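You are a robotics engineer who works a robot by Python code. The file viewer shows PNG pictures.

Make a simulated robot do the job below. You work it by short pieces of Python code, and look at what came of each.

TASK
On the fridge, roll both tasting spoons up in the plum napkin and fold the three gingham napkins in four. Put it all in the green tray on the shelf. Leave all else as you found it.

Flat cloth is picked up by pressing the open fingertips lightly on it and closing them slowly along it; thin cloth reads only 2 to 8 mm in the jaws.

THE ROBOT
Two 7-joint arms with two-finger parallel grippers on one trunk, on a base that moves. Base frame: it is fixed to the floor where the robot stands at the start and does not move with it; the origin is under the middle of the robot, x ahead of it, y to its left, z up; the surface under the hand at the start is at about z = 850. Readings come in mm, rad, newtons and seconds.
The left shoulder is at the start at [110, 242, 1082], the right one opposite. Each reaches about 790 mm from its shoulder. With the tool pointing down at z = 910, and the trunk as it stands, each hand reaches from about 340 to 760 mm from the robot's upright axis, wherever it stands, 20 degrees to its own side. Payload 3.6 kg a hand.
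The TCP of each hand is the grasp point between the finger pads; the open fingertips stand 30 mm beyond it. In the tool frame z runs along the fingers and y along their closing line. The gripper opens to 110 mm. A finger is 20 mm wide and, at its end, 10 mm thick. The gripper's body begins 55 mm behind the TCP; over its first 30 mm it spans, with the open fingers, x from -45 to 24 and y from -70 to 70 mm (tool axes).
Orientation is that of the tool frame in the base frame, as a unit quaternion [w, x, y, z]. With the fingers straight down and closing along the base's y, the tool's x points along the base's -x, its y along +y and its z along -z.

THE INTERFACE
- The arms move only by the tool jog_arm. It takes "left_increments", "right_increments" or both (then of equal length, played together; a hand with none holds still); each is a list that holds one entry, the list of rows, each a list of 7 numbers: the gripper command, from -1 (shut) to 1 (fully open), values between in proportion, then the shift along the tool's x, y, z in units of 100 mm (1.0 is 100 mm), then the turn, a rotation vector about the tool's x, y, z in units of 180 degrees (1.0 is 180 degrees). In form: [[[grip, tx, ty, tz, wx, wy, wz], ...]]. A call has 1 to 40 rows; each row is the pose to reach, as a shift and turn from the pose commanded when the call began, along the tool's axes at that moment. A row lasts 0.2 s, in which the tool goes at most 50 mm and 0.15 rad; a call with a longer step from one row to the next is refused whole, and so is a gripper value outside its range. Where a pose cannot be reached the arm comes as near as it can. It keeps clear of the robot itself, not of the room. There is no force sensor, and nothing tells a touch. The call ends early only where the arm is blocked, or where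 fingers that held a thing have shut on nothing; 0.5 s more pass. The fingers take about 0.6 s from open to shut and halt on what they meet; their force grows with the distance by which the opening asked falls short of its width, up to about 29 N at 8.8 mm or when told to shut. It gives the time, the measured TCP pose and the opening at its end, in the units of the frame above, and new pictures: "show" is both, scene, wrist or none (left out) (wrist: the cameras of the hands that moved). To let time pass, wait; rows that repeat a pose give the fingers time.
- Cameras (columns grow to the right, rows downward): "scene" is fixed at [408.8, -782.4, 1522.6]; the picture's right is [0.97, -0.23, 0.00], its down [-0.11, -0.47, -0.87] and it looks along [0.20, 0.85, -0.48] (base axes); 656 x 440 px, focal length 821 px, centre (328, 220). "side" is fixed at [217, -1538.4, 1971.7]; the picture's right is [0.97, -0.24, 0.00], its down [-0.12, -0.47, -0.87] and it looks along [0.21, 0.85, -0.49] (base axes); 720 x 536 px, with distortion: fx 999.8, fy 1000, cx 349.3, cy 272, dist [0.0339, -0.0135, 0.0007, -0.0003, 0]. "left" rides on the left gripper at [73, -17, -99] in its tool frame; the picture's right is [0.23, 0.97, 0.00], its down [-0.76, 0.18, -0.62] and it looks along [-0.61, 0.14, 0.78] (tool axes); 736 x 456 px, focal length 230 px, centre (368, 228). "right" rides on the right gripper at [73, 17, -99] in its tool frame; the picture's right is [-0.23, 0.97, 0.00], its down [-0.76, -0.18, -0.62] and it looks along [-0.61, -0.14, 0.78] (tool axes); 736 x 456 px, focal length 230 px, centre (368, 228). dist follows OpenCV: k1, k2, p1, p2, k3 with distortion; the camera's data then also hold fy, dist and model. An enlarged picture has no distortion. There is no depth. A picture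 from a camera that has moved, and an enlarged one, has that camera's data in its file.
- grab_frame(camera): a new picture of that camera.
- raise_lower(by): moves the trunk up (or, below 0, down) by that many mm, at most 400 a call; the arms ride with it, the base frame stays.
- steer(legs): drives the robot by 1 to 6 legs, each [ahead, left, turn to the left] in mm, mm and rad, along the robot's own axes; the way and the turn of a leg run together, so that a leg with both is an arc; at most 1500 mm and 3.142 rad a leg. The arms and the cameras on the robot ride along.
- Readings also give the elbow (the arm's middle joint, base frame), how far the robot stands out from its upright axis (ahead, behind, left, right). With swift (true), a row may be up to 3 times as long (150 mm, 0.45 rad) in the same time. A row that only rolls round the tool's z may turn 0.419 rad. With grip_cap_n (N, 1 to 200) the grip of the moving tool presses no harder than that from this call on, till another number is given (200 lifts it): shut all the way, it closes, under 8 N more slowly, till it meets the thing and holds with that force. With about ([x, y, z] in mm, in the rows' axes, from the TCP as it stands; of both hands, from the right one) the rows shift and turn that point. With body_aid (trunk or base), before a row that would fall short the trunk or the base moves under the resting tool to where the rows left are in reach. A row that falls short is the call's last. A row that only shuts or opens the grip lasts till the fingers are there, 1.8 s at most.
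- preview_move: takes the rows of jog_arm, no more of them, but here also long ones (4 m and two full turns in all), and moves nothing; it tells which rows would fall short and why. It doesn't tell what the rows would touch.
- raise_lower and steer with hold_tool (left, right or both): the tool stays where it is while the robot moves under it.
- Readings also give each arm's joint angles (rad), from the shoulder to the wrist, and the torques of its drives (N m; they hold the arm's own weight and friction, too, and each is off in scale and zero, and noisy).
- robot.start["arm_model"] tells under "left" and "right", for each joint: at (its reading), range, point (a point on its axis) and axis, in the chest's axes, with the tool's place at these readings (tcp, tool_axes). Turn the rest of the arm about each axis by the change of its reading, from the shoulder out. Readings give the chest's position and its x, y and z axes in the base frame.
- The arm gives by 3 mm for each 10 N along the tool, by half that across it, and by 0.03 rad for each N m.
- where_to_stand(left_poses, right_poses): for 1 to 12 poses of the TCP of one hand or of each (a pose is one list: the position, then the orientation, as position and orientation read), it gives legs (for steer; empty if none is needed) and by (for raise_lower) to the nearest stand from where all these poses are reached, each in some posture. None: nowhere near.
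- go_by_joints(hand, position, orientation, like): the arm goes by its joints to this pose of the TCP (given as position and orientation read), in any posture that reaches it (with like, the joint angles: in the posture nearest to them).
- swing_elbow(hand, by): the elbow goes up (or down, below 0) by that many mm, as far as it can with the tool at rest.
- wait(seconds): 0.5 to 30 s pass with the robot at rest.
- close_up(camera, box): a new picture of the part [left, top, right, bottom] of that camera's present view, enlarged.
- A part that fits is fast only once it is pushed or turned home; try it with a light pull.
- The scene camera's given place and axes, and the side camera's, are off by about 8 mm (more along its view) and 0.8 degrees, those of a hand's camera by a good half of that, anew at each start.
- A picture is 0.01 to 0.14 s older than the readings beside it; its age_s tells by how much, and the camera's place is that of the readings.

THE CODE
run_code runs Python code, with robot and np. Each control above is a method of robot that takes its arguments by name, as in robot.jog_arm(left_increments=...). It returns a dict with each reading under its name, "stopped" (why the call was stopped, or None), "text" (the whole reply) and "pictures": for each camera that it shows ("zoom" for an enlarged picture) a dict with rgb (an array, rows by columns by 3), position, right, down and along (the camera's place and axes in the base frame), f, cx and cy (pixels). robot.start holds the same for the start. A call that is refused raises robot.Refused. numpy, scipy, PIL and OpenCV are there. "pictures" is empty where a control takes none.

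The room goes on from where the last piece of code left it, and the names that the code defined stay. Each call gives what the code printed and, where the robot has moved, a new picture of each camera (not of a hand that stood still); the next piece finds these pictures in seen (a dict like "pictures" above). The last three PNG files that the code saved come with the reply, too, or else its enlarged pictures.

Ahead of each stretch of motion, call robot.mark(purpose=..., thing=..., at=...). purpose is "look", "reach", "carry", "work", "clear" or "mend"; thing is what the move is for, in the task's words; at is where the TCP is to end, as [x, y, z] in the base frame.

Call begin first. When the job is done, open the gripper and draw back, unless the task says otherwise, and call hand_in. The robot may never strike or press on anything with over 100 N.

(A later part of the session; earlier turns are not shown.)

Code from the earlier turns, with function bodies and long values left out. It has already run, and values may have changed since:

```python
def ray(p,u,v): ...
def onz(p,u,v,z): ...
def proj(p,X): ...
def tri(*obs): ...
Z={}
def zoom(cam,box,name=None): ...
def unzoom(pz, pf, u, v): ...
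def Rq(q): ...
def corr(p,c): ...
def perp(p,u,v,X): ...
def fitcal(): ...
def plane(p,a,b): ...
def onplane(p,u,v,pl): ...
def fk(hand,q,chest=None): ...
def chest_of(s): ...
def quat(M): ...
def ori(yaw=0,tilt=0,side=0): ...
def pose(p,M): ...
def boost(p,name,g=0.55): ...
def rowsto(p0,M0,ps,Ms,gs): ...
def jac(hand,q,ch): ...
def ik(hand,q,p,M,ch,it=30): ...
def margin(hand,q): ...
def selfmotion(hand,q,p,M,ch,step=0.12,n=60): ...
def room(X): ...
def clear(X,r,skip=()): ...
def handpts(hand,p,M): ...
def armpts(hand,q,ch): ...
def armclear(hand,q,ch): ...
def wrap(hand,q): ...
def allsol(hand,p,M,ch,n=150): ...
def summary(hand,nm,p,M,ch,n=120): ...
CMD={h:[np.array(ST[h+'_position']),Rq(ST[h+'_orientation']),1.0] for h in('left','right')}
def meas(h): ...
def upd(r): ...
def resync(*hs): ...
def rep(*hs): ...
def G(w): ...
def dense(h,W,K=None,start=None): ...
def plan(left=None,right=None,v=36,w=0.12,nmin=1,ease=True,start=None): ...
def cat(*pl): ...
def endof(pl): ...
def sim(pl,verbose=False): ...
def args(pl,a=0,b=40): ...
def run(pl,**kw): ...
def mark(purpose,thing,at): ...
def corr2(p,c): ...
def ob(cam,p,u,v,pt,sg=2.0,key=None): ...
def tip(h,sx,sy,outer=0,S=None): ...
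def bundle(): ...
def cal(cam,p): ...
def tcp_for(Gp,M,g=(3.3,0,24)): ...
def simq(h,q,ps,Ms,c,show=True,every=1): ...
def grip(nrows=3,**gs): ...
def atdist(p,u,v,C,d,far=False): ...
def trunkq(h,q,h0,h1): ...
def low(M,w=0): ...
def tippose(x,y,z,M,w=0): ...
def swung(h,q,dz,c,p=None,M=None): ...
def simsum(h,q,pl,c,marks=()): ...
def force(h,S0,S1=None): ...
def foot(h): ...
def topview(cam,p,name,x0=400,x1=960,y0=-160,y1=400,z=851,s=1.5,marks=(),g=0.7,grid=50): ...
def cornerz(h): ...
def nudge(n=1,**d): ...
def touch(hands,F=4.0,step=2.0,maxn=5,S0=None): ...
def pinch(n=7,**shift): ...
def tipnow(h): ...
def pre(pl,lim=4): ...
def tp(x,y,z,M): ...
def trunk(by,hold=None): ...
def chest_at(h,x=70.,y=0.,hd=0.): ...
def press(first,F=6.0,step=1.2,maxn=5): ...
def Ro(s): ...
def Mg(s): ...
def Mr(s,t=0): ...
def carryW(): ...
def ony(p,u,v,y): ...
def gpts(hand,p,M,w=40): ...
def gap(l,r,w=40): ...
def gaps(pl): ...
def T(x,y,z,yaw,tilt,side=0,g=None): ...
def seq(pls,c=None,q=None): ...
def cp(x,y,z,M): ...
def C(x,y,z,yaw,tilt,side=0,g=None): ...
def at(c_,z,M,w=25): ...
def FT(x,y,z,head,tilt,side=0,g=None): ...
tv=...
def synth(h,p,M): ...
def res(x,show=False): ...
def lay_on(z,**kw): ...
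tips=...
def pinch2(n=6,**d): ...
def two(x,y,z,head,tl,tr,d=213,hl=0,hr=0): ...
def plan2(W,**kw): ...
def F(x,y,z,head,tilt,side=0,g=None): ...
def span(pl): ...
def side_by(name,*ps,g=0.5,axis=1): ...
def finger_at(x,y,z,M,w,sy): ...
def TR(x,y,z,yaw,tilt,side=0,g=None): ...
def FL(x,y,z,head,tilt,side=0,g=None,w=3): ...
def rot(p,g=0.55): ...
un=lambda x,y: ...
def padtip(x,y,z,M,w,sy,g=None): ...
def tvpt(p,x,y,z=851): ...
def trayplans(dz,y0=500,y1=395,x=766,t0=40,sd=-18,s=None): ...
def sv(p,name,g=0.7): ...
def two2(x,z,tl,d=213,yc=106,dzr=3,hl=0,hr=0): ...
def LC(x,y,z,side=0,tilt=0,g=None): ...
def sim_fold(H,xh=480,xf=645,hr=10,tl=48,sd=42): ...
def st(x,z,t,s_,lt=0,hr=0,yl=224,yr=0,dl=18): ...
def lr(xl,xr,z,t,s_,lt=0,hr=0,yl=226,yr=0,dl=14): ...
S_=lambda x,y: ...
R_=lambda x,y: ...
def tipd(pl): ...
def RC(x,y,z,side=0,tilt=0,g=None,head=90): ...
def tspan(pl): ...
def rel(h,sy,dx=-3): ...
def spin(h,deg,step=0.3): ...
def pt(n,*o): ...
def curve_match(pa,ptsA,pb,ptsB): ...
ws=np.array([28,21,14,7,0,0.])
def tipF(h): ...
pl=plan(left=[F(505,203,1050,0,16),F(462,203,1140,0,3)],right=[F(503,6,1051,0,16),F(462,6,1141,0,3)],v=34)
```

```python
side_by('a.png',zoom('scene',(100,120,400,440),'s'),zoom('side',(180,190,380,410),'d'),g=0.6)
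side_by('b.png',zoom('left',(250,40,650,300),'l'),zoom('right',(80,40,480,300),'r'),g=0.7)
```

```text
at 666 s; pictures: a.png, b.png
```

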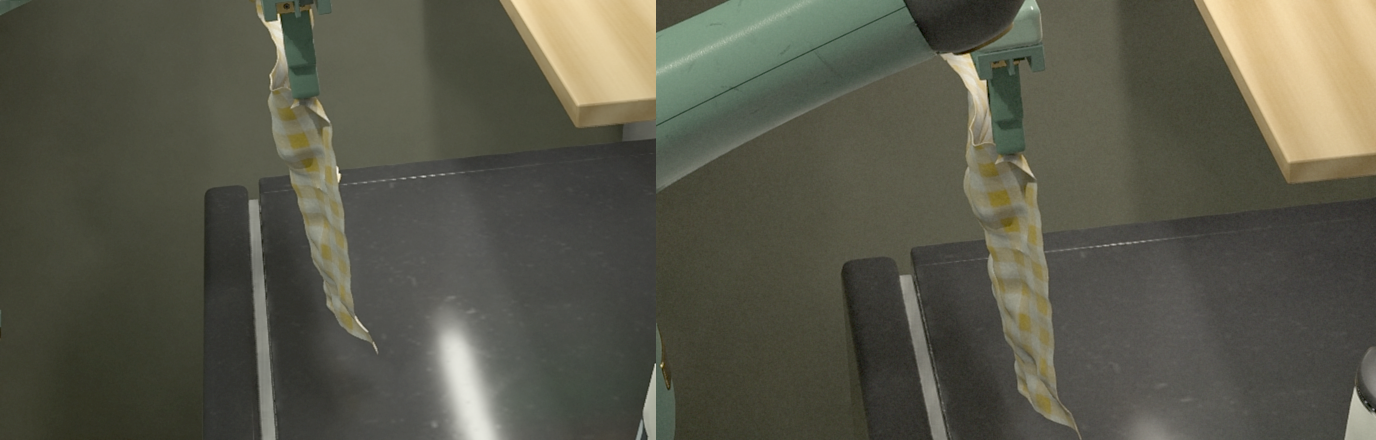

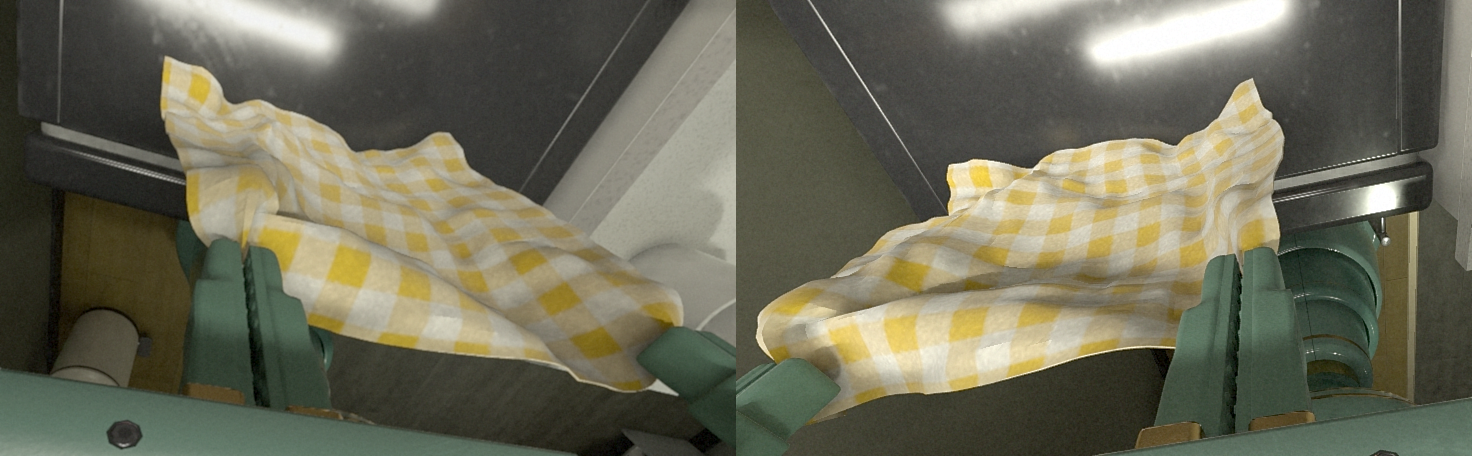

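```python
s=cal('scene',Z['s']); d=cal('side',Z['d']); l=cal('left',Z['l']); rr=cal('right',Z['r'])
pt('P',(l,165,57),(rr,211,168)); pt('L',(l,447,133),(rr,517,79),(s,377,353)); pt('mid',(l,262,101),(rr,345,148))
pt('Pside',(l,163,112),(rr,215,215)); pt('Lside',(l,467,170),(rr,548,135))
pt('top slack',(l,580,380),(rr,440,348),(s,272,88))
tips('a.png',box=(280,120,470,260),g=0.7); side_by('b.png',zoom('scene',(195,160,275,230),'s2'),zoom('side',(245,225,305,275),'d2'),g=0.55)
```

```text
P [515.4 258.9 919.5] [2.9, 2.9]
L [516.5   3.5 878.2] [3.6, 4.8, 2.2]
mid [498.8 173.9 852.3] [3.8, 3.8]
Pside [485.3 252.3 954. ] [2.3, 2.3]
Lside [483.9 -15.3 904.2] [12.5, 12.5]
top slack [ 448.9   37.5 1137.8] [3.1, 5.8, 6.2]
at 666 s; pictures: a.png, b.png
```

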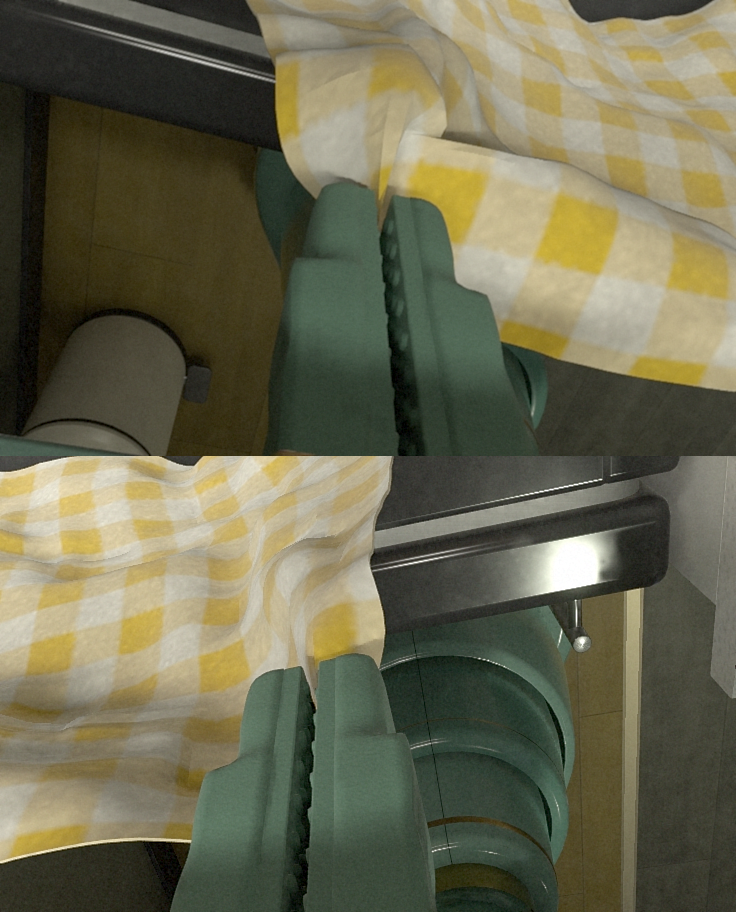

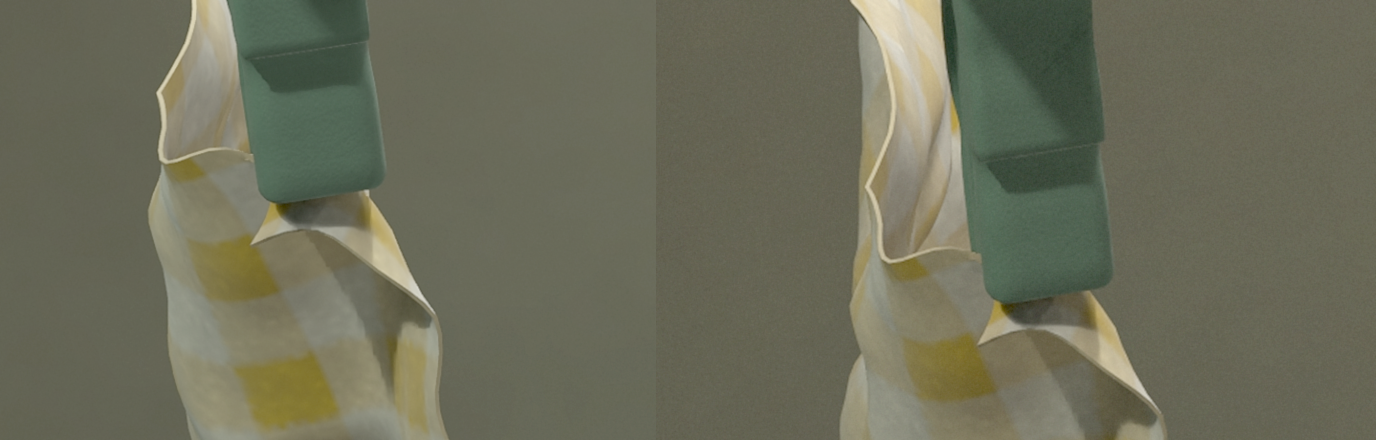

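```python
yl,yr=208,-1
pl=plan(left=[F(418,yl,1112,0,2),F(425,yl,1076,0,4),F(480,yl,1062,0,14),F(535,yl,1050,0,24),F(582,yl,1012,0,36),F(618,yl,968,0,43),F(634,yl,942,0,45)],
        right=[F(418,yr,1130,0,2),F(425,yr,1102,0,4),F(480,yr,1090,0,14),F(535,yr,1076,0,24),F(582,yr,1034,0,36),F(618,yr,986,0,43),F(634,yr,958,0,45)],v=34)
print(span(pl),gaps(pl))
if pre(pl):
    mark('work','yellow gingham napkin: lay its lower half on the fridge',pl['left'][0][-1]); r=run(pl)
    tv(440,700,-90,290,s=1.8,z=850,g=0.75)
    side_by('b.png',zoom('scene',(170,220,420,440),'s'),zoom('side',(200,260,400,420),'d'),g=0.55)
```

```text
[203, 210, 211, 211, 211, 211, 210, 210, 210, 210, 210, 210] 63.3
sim left 12 margin (0.25, 4, 2) {'shelf': (42, 9)} end q [ 1.43  0.75 -1.89  1.82  0.73 -1.17 -1.24] elb [ 352.  436. 1224.]
sim right 12 margin (0.15, 5, 11) {'shelf': (27, 9)} end q [ 1.74  0.01 -2.25  1.54 -2.71  1.21  1.68] elb [ 426. -223. 1297.]
left p [618.9 207.4 971.2] err [-1.  -0.6  0.9] rot 0.003 w 2.0 q [ 1.44  0.75 -1.9   1.83  0.73 -1.17 -1.23] elb [ 353.  435. 1228.] ('shelf', 53)
right p [619.7  -1.4 985.4] err [-0.2 -0.4 -0.9] rot 0.007 w 1.7 q [ 1.73  0.02 -2.24  1.54 -2.71  1.21  1.67] elb [ 426. -226. 1295.] ('shelf', 36)
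t 669.3 chest [94.0, 0.1, 1286.6] base [70.3, -1.0, 0.0]
at 669 s; pictures: scene, right, left, side, a.png, b.png
```

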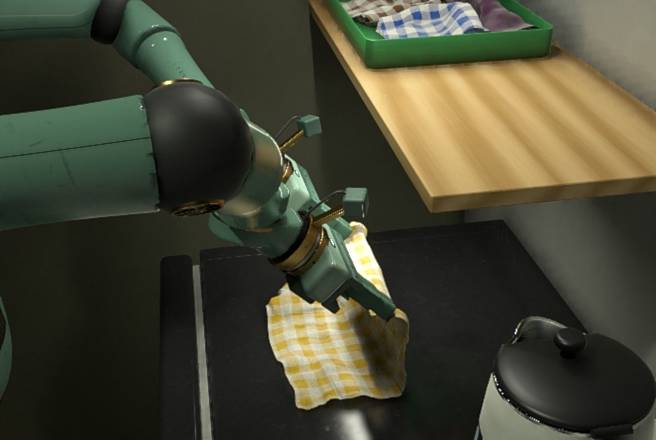

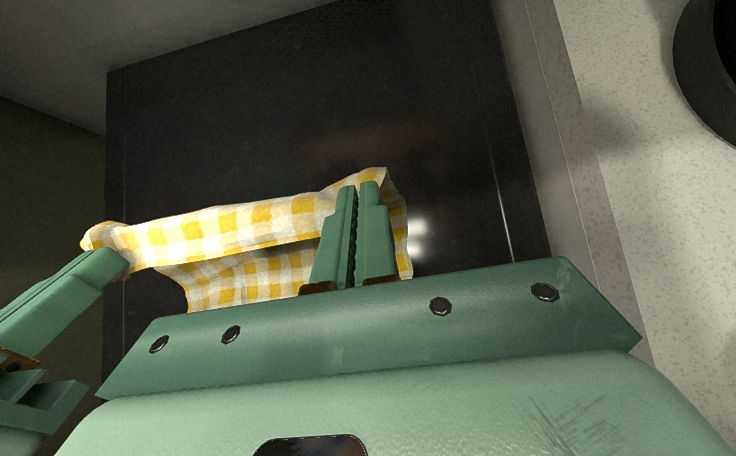

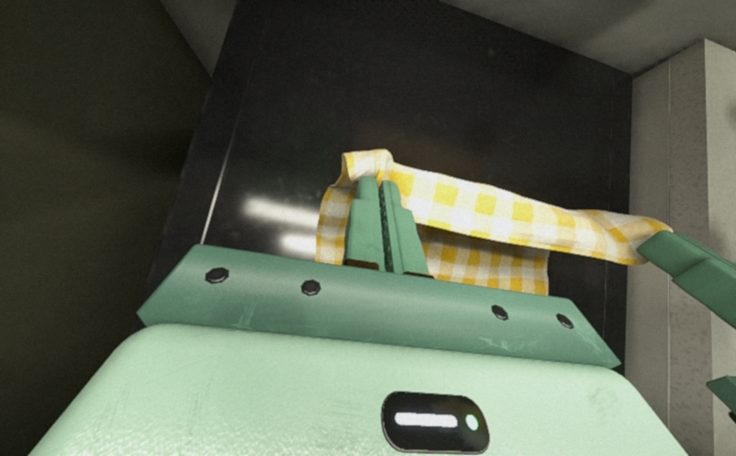

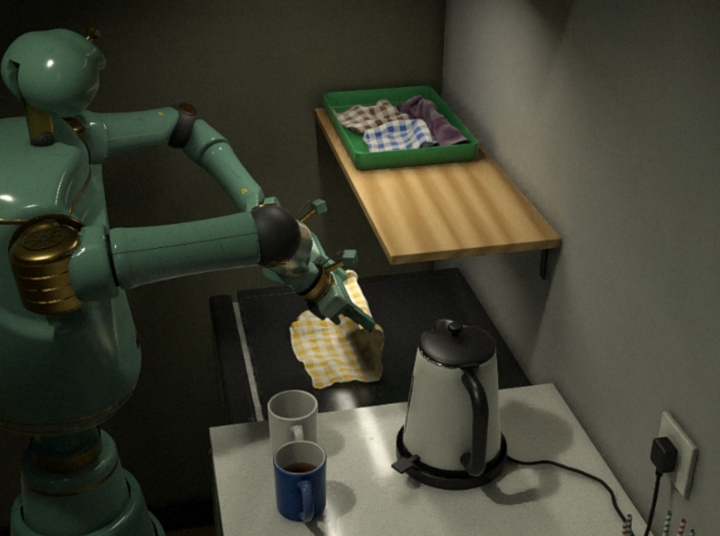

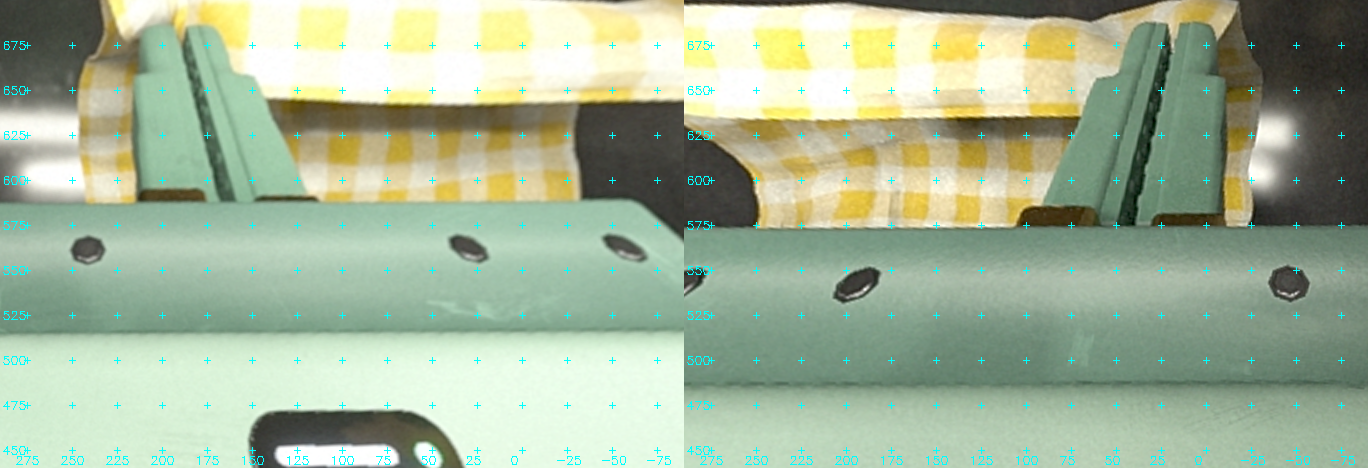

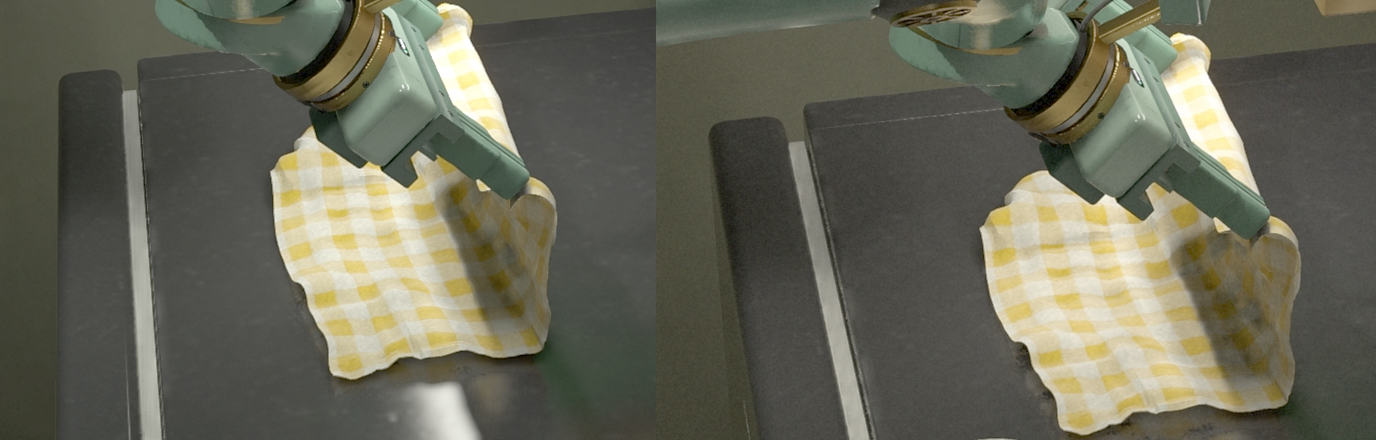

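```python
side_by('a.png',zoom('scene',(250,270,330,330),'s'),zoom('side',(280,300,335,345),'d'),g=0.6)
side_by('b.png',zoom('scene',(275,365,355,425),'s2'),zoom('side',(295,355,350,400),'d2'),g=0.6)
s=cal('scene',Z['s']); s2=cal('scene',Z['s2'])
s0=cal('scene',robot.grab_frame(camera='scene')['pictures']['scene'])
for u,v in[(267,306),(272,299),(286,283),(297,407),(308,410),(403,396),(280,363)]: print((u,v),onz(s0,u,v,850).round())
```

```text
(267, 306) [523. 201. 850.]
(272, 299) [533. 216. 850.]
(286, 283) [560. 253. 850.]
(297, 407) [526. -18. 850.]
(308, 410) [538. -26. 850.]
(403, 396) [656. -29. 850.]
(280, 363) [520.  69. 850.]
at 669 s; pictures: a.png, b.png
```

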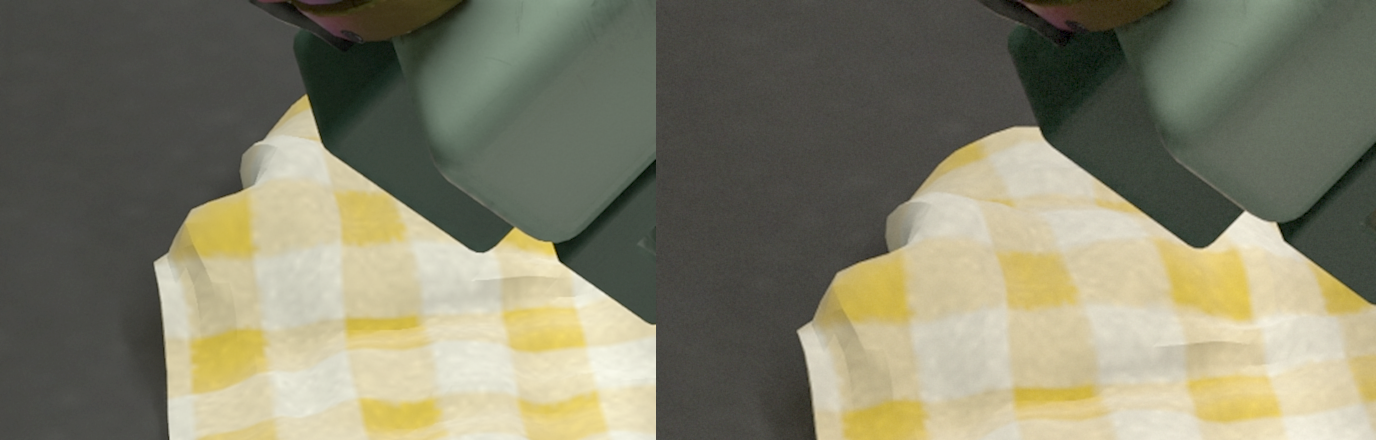

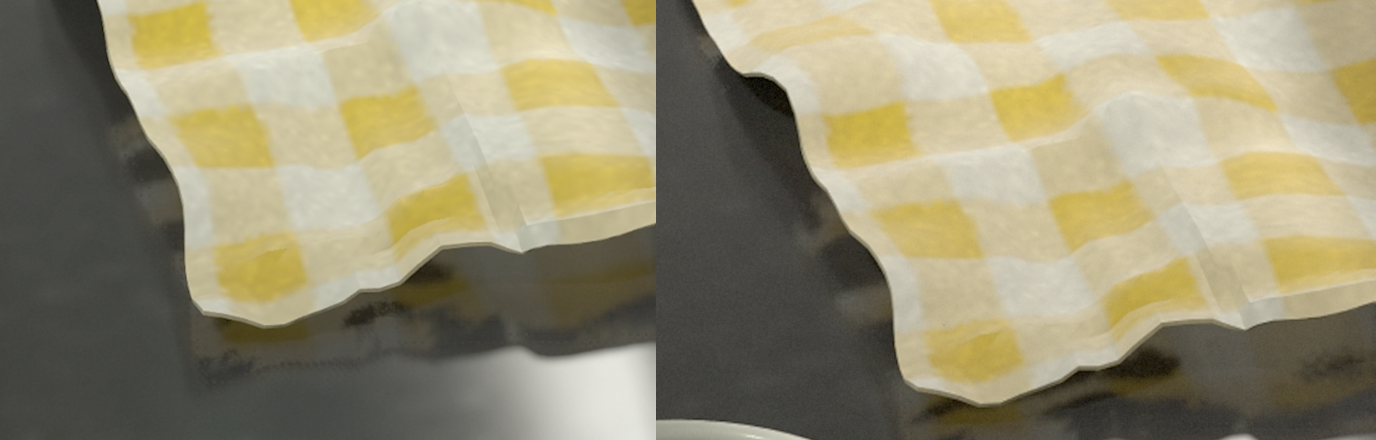

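```python
pl=plan(left=[F(700,203,945,0,50),F(765,190,935,-4,52)],right=[F(685,-5,950,0,50),F(722,-14,936,-4,52)],v=26)
print(span(pl),gaps(pl))
if pre(pl):
    mark('mend','yellow gingham napkin: unroll the tucked corner',pl['left'][0][-1]); r=run(pl)
    side_by('b.png',zoom('scene',(220,230,470,440),'s'),zoom('side',(250,260,430,410),'d'),g=0.55)
```

```text
[209, 209, 209, 208, 208, 208, 208] 66.9
sim left 7 margin (0.65, 3, 6) {'shelf': (37, 2)} end q [ 1.42  0.47 -1.91  1.2   0.64 -0.71 -1.48] elb [ 395.  358. 1212.]
sim right 7 margin (0.09, 5, 3) {'shelf': (30, 1)} end q [ 1.57 -0.06 -2.25  1.09 -2.75  1.06  1.63] elb [ 421. -200. 1243.]
left p [746.9 190.5 962.3] err [-0.7 -0.7  1. ] rot 0.003 w 2.0 q [ 1.42  0.48 -1.9   1.21  0.64 -0.72 -1.49] elb [ 394.  360. 1212.] ('shelf', 44)
right p [704.5 -12.7 961.6] err [-0.1  0.1 -0.7] rot 0.003 w 1.7 q [ 1.57 -0.06 -2.26  1.1  -2.74  1.06  1.63] elb [ 421. -199. 1244.] ('shelf', 48)
t 671.1 chest [94.1, -0.1, 1286.1] base [70.2, -1.0, 0.0]
at 671 s; pictures: scene, right, left, side, b.png
```

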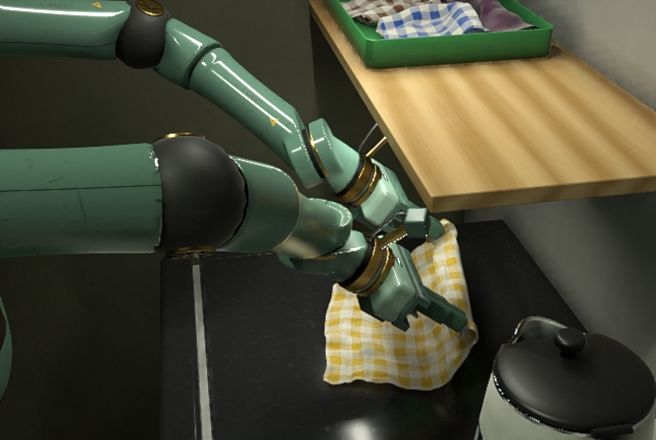

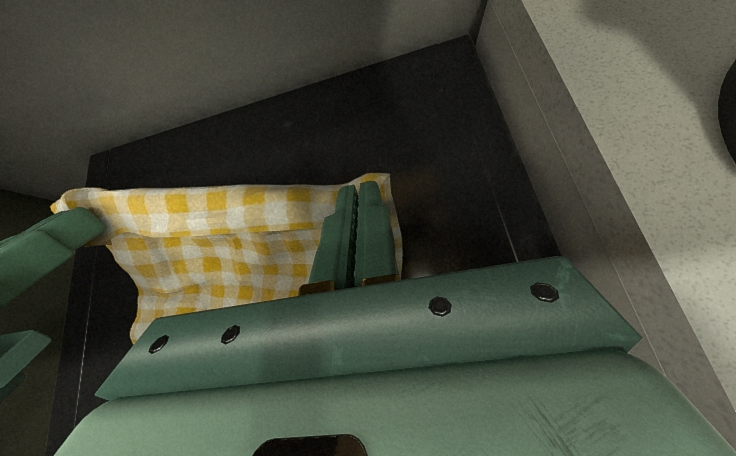

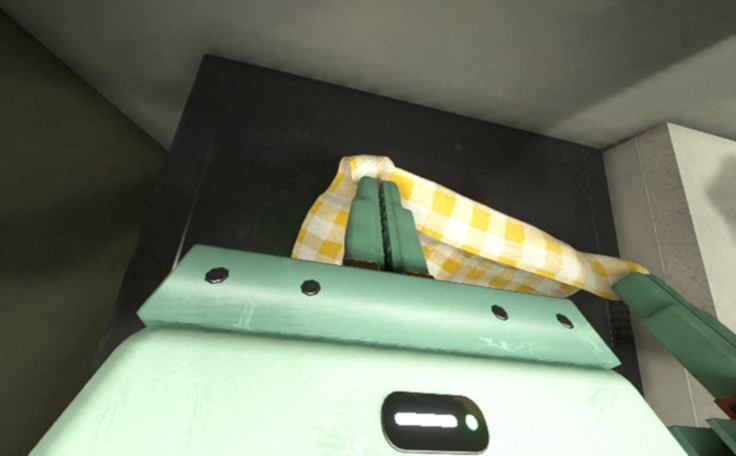

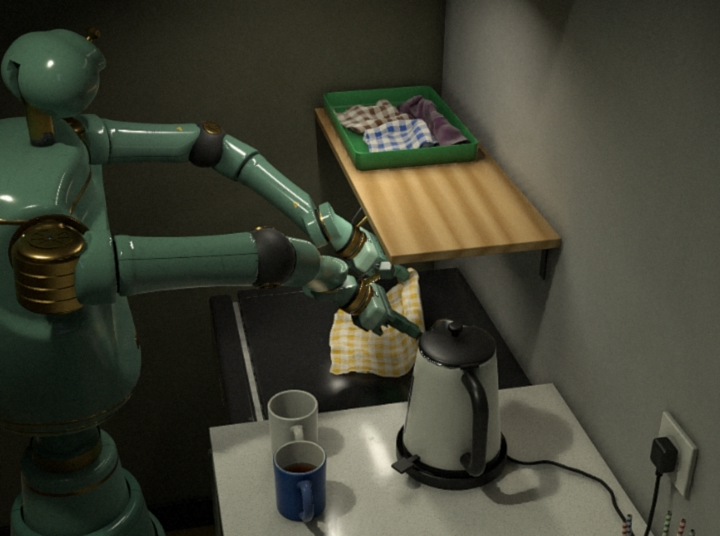

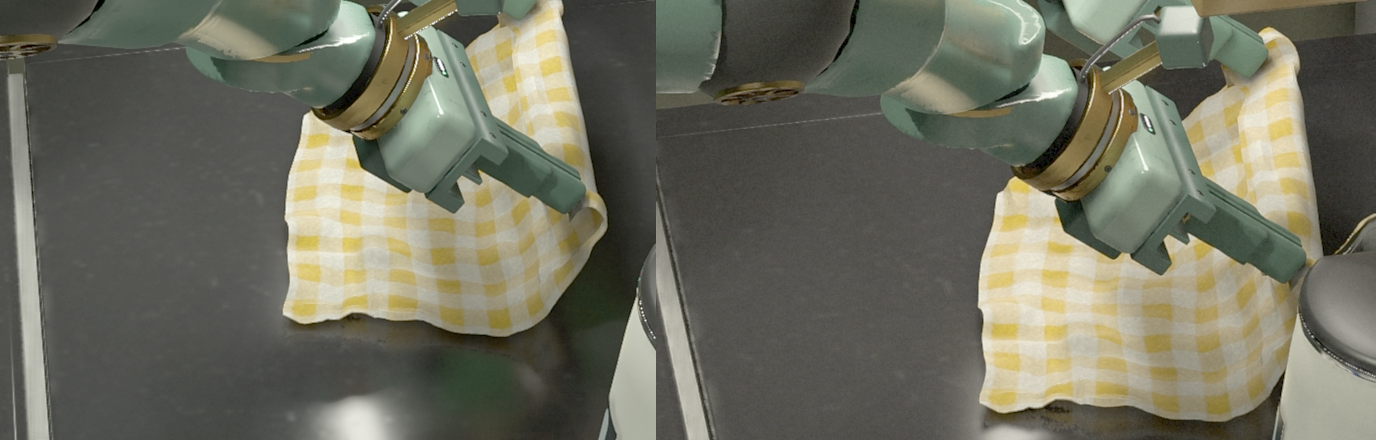

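```python
side_by('a.png',zoom('scene',(310,255,390,315),'s'),zoom('side',(322,290,377,335),'d'),g=0.6)
sv(zoom('right',(80,230,240,380),'r'),'b.png',0.7)
```

```text
at 671 s; pictures: a.png, b.png
```

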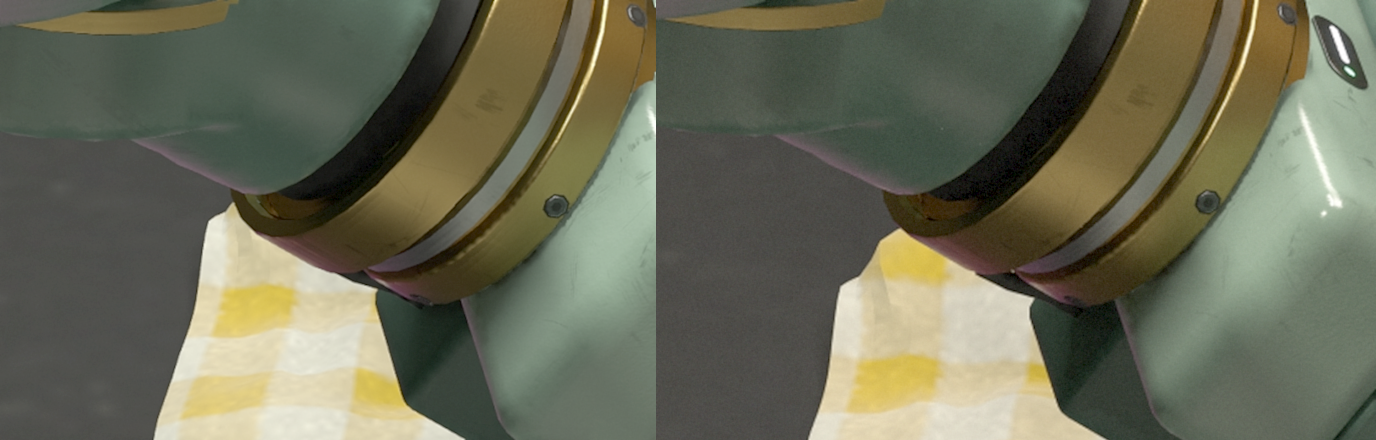

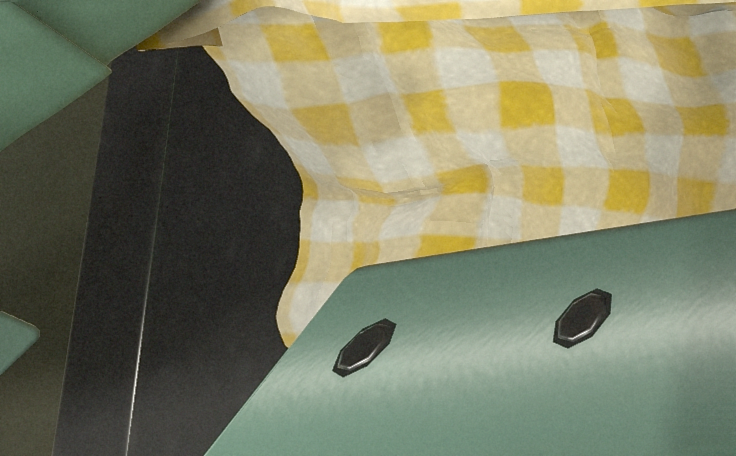

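```python
yl,yr=206,-2
pl=plan(left=[F(670,200,975,-2,47),F(590,yl,1030,0,37),F(545,yl,1075,0,26),F(500,yl,1030,0,22),F(470,yl,935,0,24),F(460,yl,853,0,28)],
        right=[F(650,-8,980,-2,47),F(582,yr,1036,0,37),F(541,yr,1085,0,26),F(498,yr,1038,0,22),F(468,yr,940,0,24),F(458,yr,858,0,28)],v=38)
print(span(pl),gaps(pl))
if pre(pl):
    mark('mend','yellow gingham napkin: lay it flat with the curl facing up',pl['left'][0][-1]); r=run(pl)
    tv(440,740,-90,290,s=1.8,z=850,g=0.75)
    side_by('b.png',zoom('scene',(200,230,450,440),'s'),zoom('side',(240,270,420,410),'d'),g=0.6)
```

```text
[209, 209, 209, 209, 208, 208, 208, 208, 208, 208, 208, 208, 208, 208, 208] 67.4
sim left 15 margin (0.25, 4, 10) {'shelf': (11, 2), 'trF': (40, 2), 'trR': (40, 2)} end q [ 1.32  0.82 -2.07  2.12  0.77 -1.34 -1.01] elb [ 327.  453. 1197.]
sim right 15 margin (0.11, 5, 0) {'shelf': (13, 2)} end q [ 1.6  -0.04 -2.33  1.82 -2.72  1.32  1.9 ] elb [ 423. -208. 1252.]
left p [454.  204.6 884.7] err [-0.7 -1.4  0.5] rot 0.006 w 2.0 q [ 1.31  0.82 -2.07  2.12  0.77 -1.35 -1.01] elb [ 327.  452. 1197.] ('fridge', 67)
right p [452.2  -1.7 888.8] err [-0.5  0.3 -0.4] rot 0.004 w 1.7 q [ 1.59 -0.04 -2.33  1.82 -2.72  1.32  1.89] elb [ 423. -208. 1251.] ('fridge', 71)
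t 674.7 chest [93.8, -0.1, 1287.7] base [70.2, -1.0, 0.0]
at 675 s; pictures: scene, right, left, side, a.png, b.png
```

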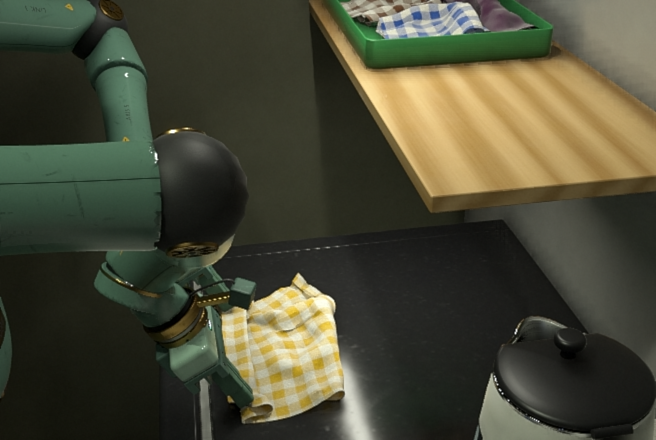

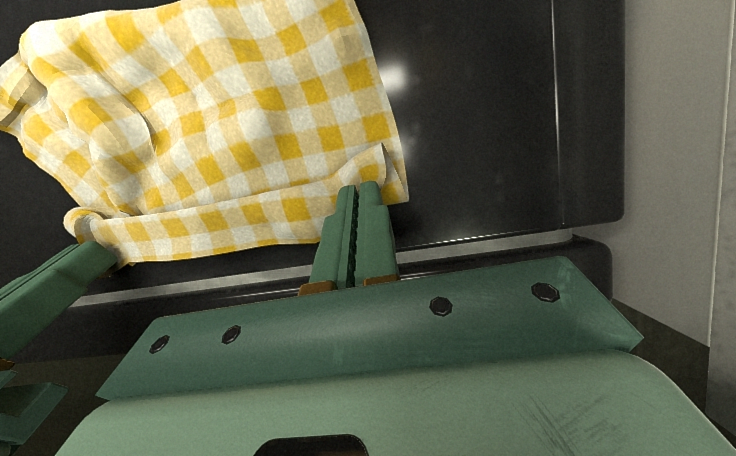

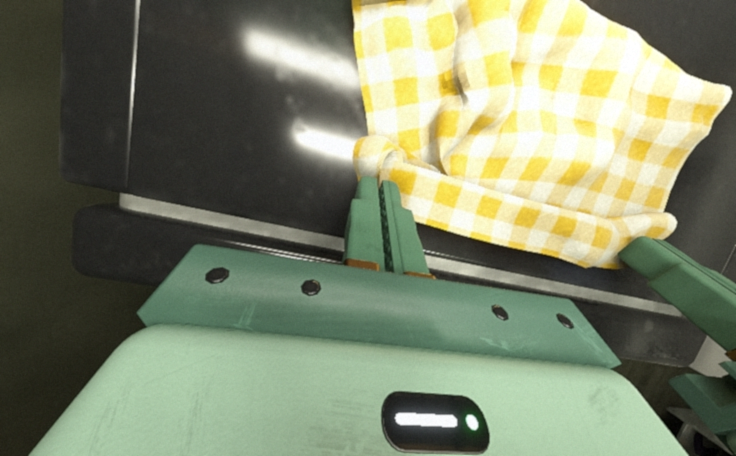

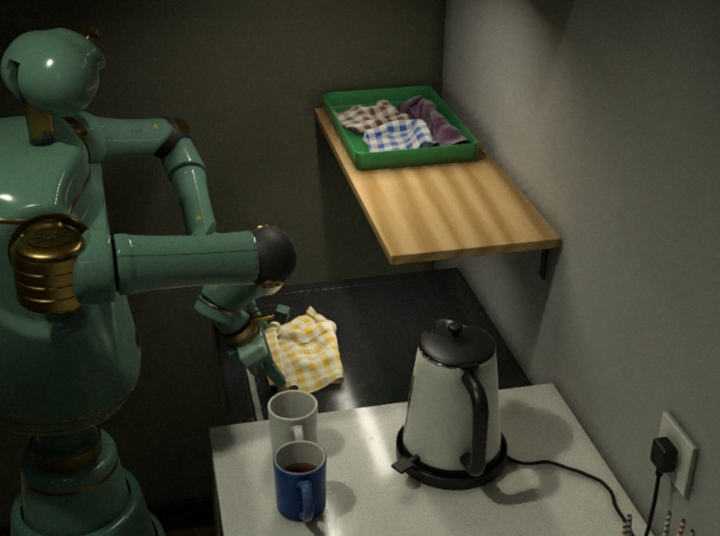

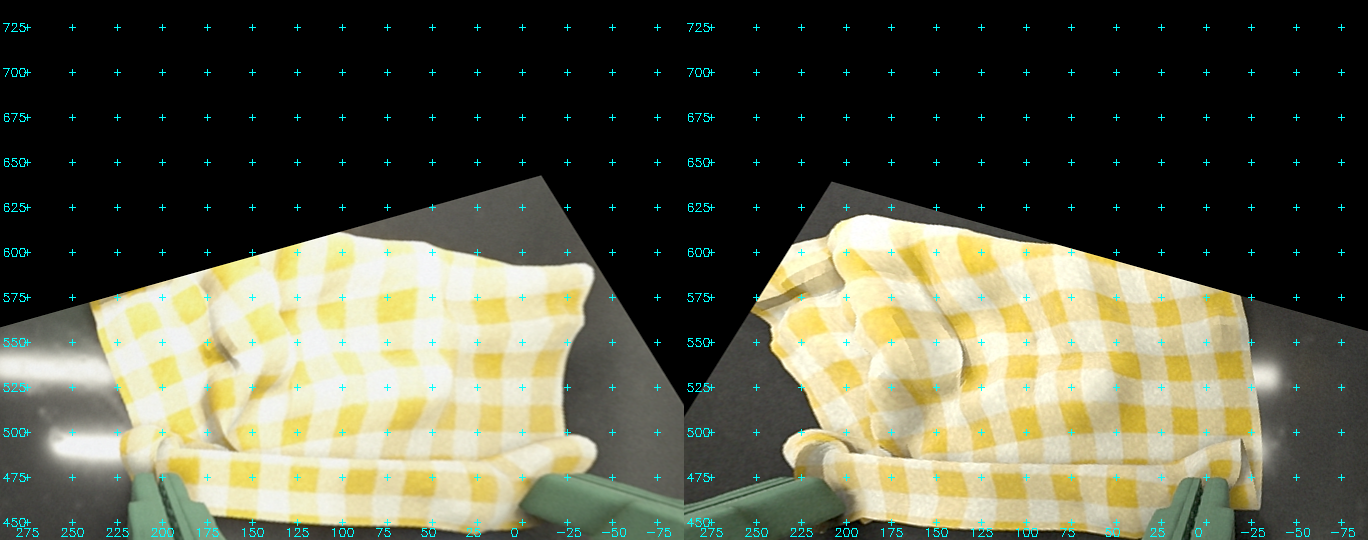

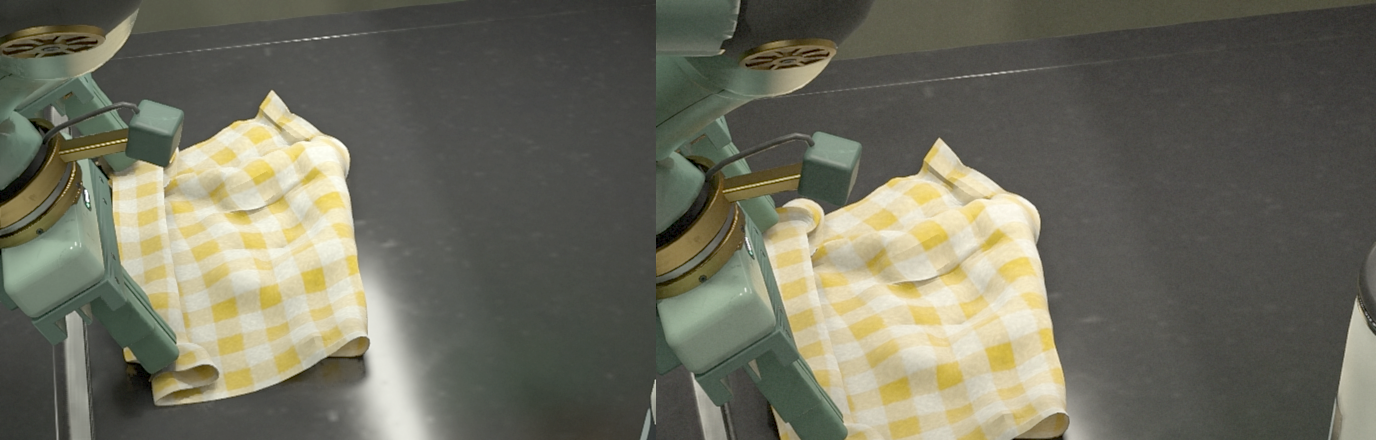

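```python
yl,yr=208,-1
pl=plan(left=[F(462,yl,940,0,22),F(450,yl,1040,0,12),F(432,yl,1128,0,2)],right=[F(461,yr,948,0,22),F(450,yr,1054,0,12),F(432,yr,1146,0,2)],v=36)
print(span(pl),gaps(pl))
if pre(pl,lim=20):
    mark('mend','yellow gingham napkin: hang it again',pl['left'][0][-1]); r=run(pl)
```

```text
[208, 209, 209, 209, 209, 209, 210, 210, 210, 210] 68.5
sim left 10 margin (0.22, 4, 4) {} end q [ 2.11  0.9  -1.9   2.18  2.33 -1.73 -1.39] elb [ 310.  468. 1376.]
sim right 10 margin (0.19, 5, 0) {} end q [ 2.13  0.22 -1.83  1.84 -1.64  1.58  1.06] elb [ 392. -281. 1425.]
left p [ 439.9  206.9 1159.3] err [-1.  -1.1  1. ] rot 0.005 w 2.0 q [ 2.11  0.89 -1.89  2.19  2.33 -1.73 -1.38] elb [ 310.  468. 1377.] ('wallL', 56)
right p [ 441.2   -1.1 1176.3] err [ 0.3 -0.1 -0. ] rot 0.005 w 1.7 q [ 2.12  0.22 -1.82  1.84 -1.65  1.58  1.06] elb [ 392. -282. 1423.] ('shelf', 134)
t 677.3 chest [93.4, 0.3, 1288.5] base [70.2, -1.0, 0.0]
at 678 s; pictures: scene, right, left, side
```

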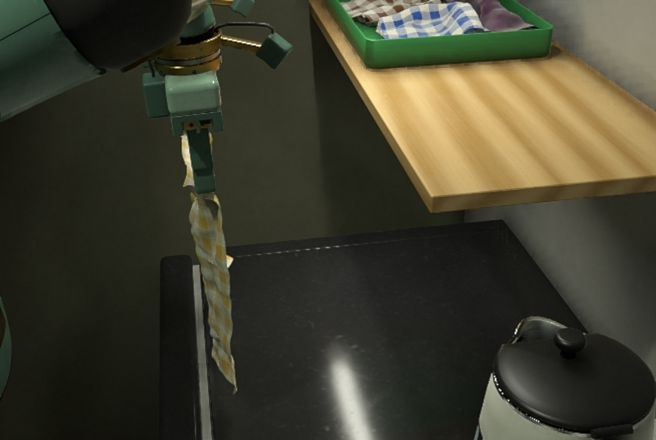

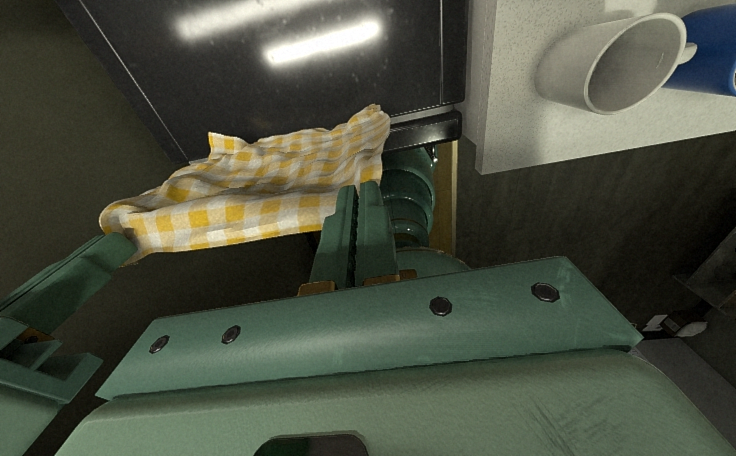

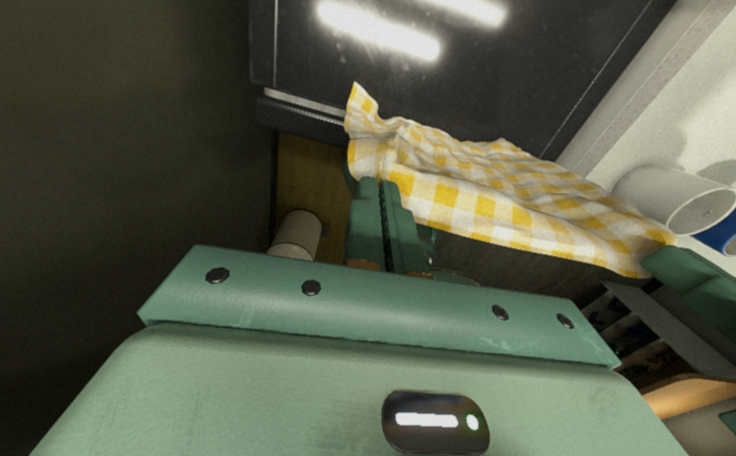

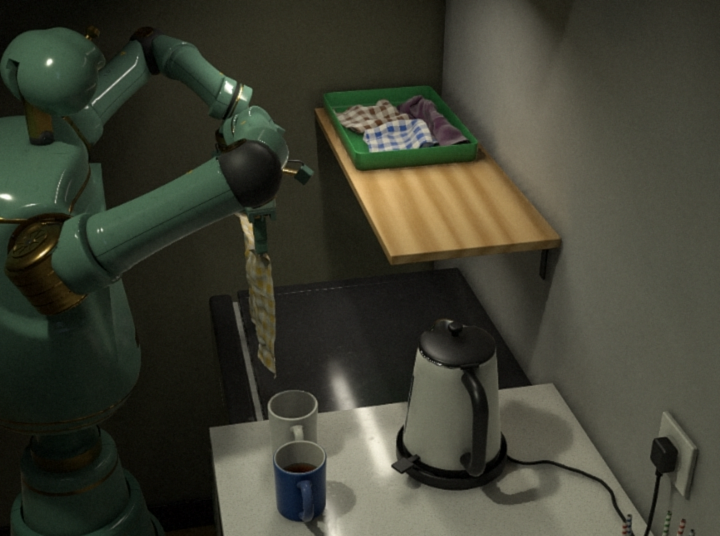

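```python
side_by('a.png',zoom('scene',(120,200,360,440),'s'),zoom('side',(200,240,360,400),'d'),g=0.6)
side_by('b.png',zoom('left',(280,30,560,210),'l'),zoom('right',(150,40,430,220),'r'),g=0.7)
```

```text
at 680 s; pictures: a.png, b.png
```

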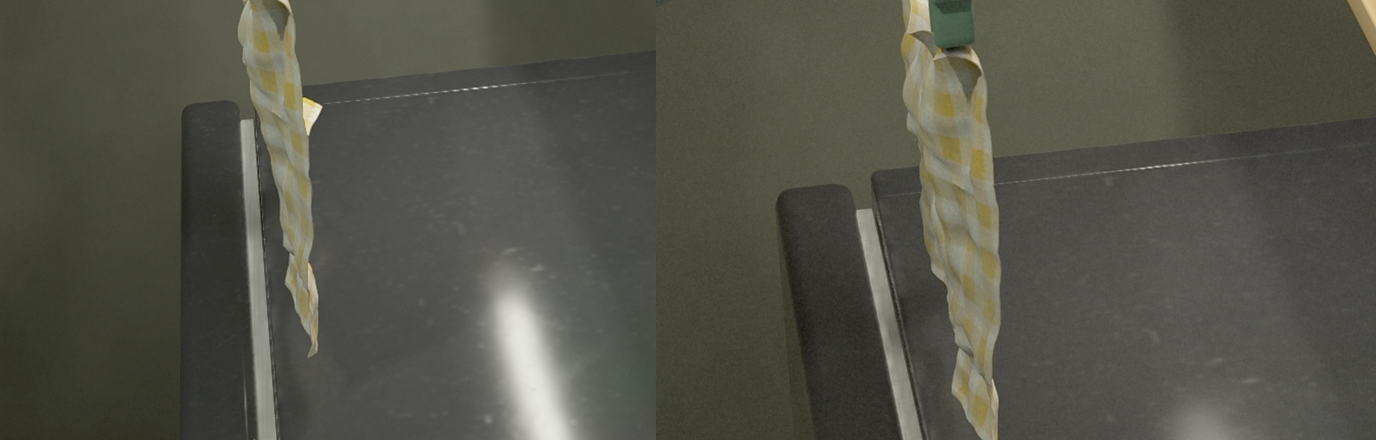

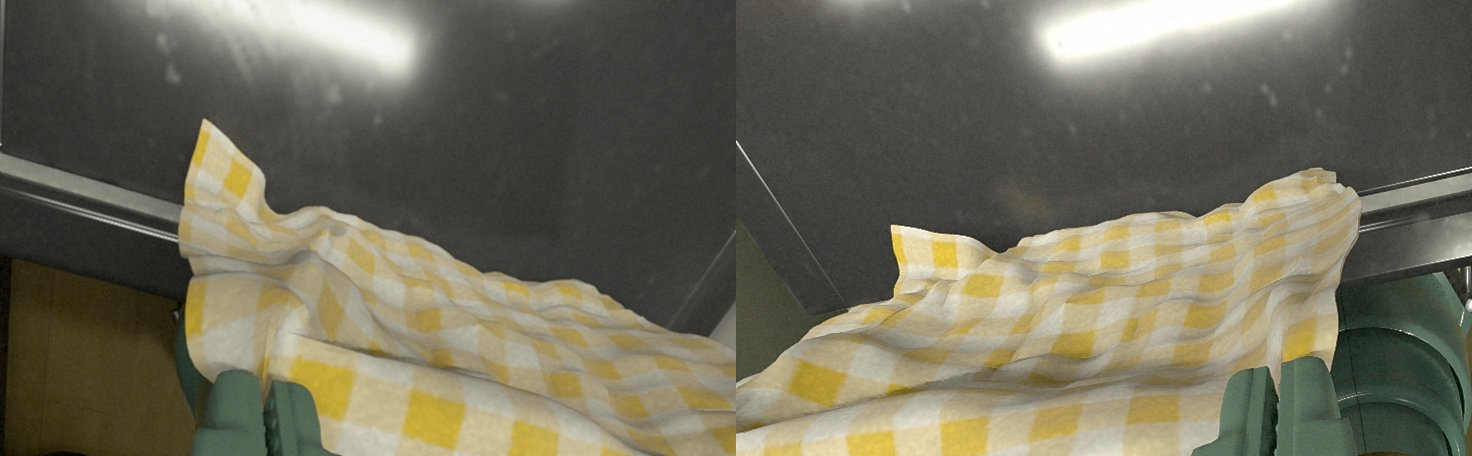

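```python
s=cal('scene',Z['s']); d=cal('side',Z['d']); l=cal('left',Z['l']); rr=cal('right',Z['r'])
pt('P',(l,204,119),(rr,155,225),(s,322,105)); pt('P lr',(l,204,119),(rr,155,225))
pt('side',(l,183,203),(rr,163,280)); pt('bottom hem',(l,264,180),(rr,230,236)); pt('hem2',(l,272,213),(rr,262,252))
pt('L',(s,308,357),(rr,597,172))
side_by('a.png',zoom('left',(335,70,405,140),'l2'),zoom('right',(195,115,265,175),'r2'),g=0.8)
sv(zoom('scene',(210,235,260,285),'s2'),'b.png',0.6)
```

```text
P [485.3 234.5 914.1] [2.3, 5.3, 3.8]
P lr [483.2 236.9 904.5] [2.3, 2.3]
side [450.9 239.9 922.3] [3.0, 3.0]
bottom hem [464.9 199.6 900.1] [0.4, 0.4]
hem2 [449.8 190.3 892.1] [0.6, 0.6]
L [446.3 -24.2 890.2] [0.4, 0.4]
at 680 s; pictures: a.png, b.png
```

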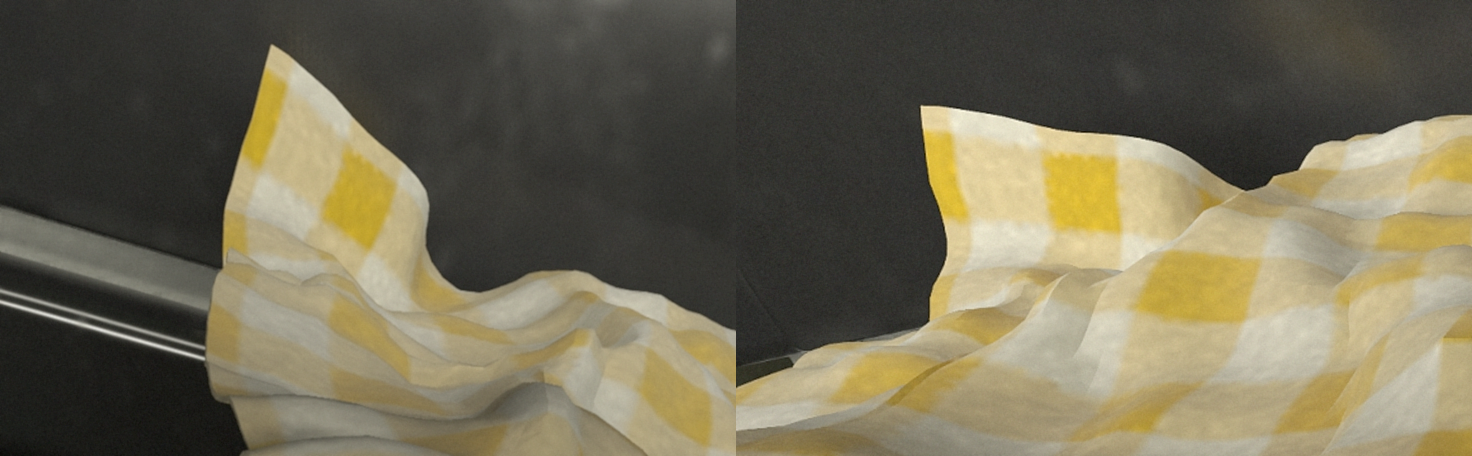

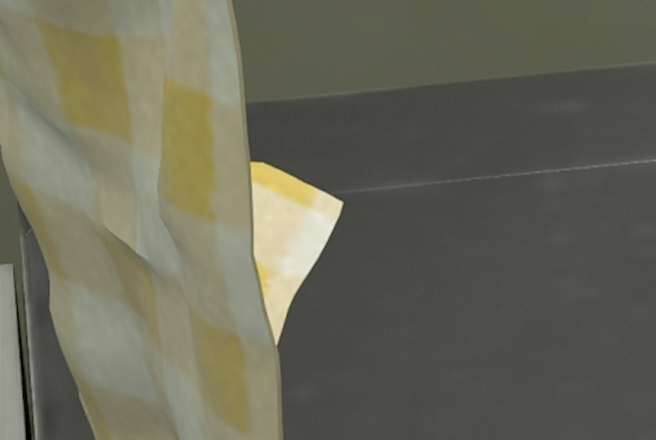

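```python
rep()
P={c:robot.grab_frame(camera=c)['pictures'][c] for c in ('scene','side','left','right')}
side_by('a.png',P['left'],P['right'],g=0.7)
sv(P['scene'],'b.png',0.8)
sv(P['side'],'c.png',0.8)
print(tipF('left'),tipF('right'))
```

```text
left p [ 439.9  206.9 1159.3] err [-1.  -1.1  1. ] rot 0.005 w 2.0 q [ 2.11  0.89 -1.89  2.19  2.33 -1.73 -1.38] elb [ 310.  468. 1377.] ('wallL', 56)
right p [ 441.2   -1.1 1176.3] err [ 0.3 -0.1 -0. ] rot 0.005 w 1.7 q [ 2.12  0.22 -1.82  1.84 -1.65  1.58  1.06] elb [ 392. -282. 1423.] ('shelf', 134)
t 677.3 chest [93.4, 0.3, 1288.5] base [70.2, -1.0, 0.0]
[ 432.  208. 1128.] [ 432.   -1. 1146.]
at 680 s; pictures: a.png, b.png, c.png
```

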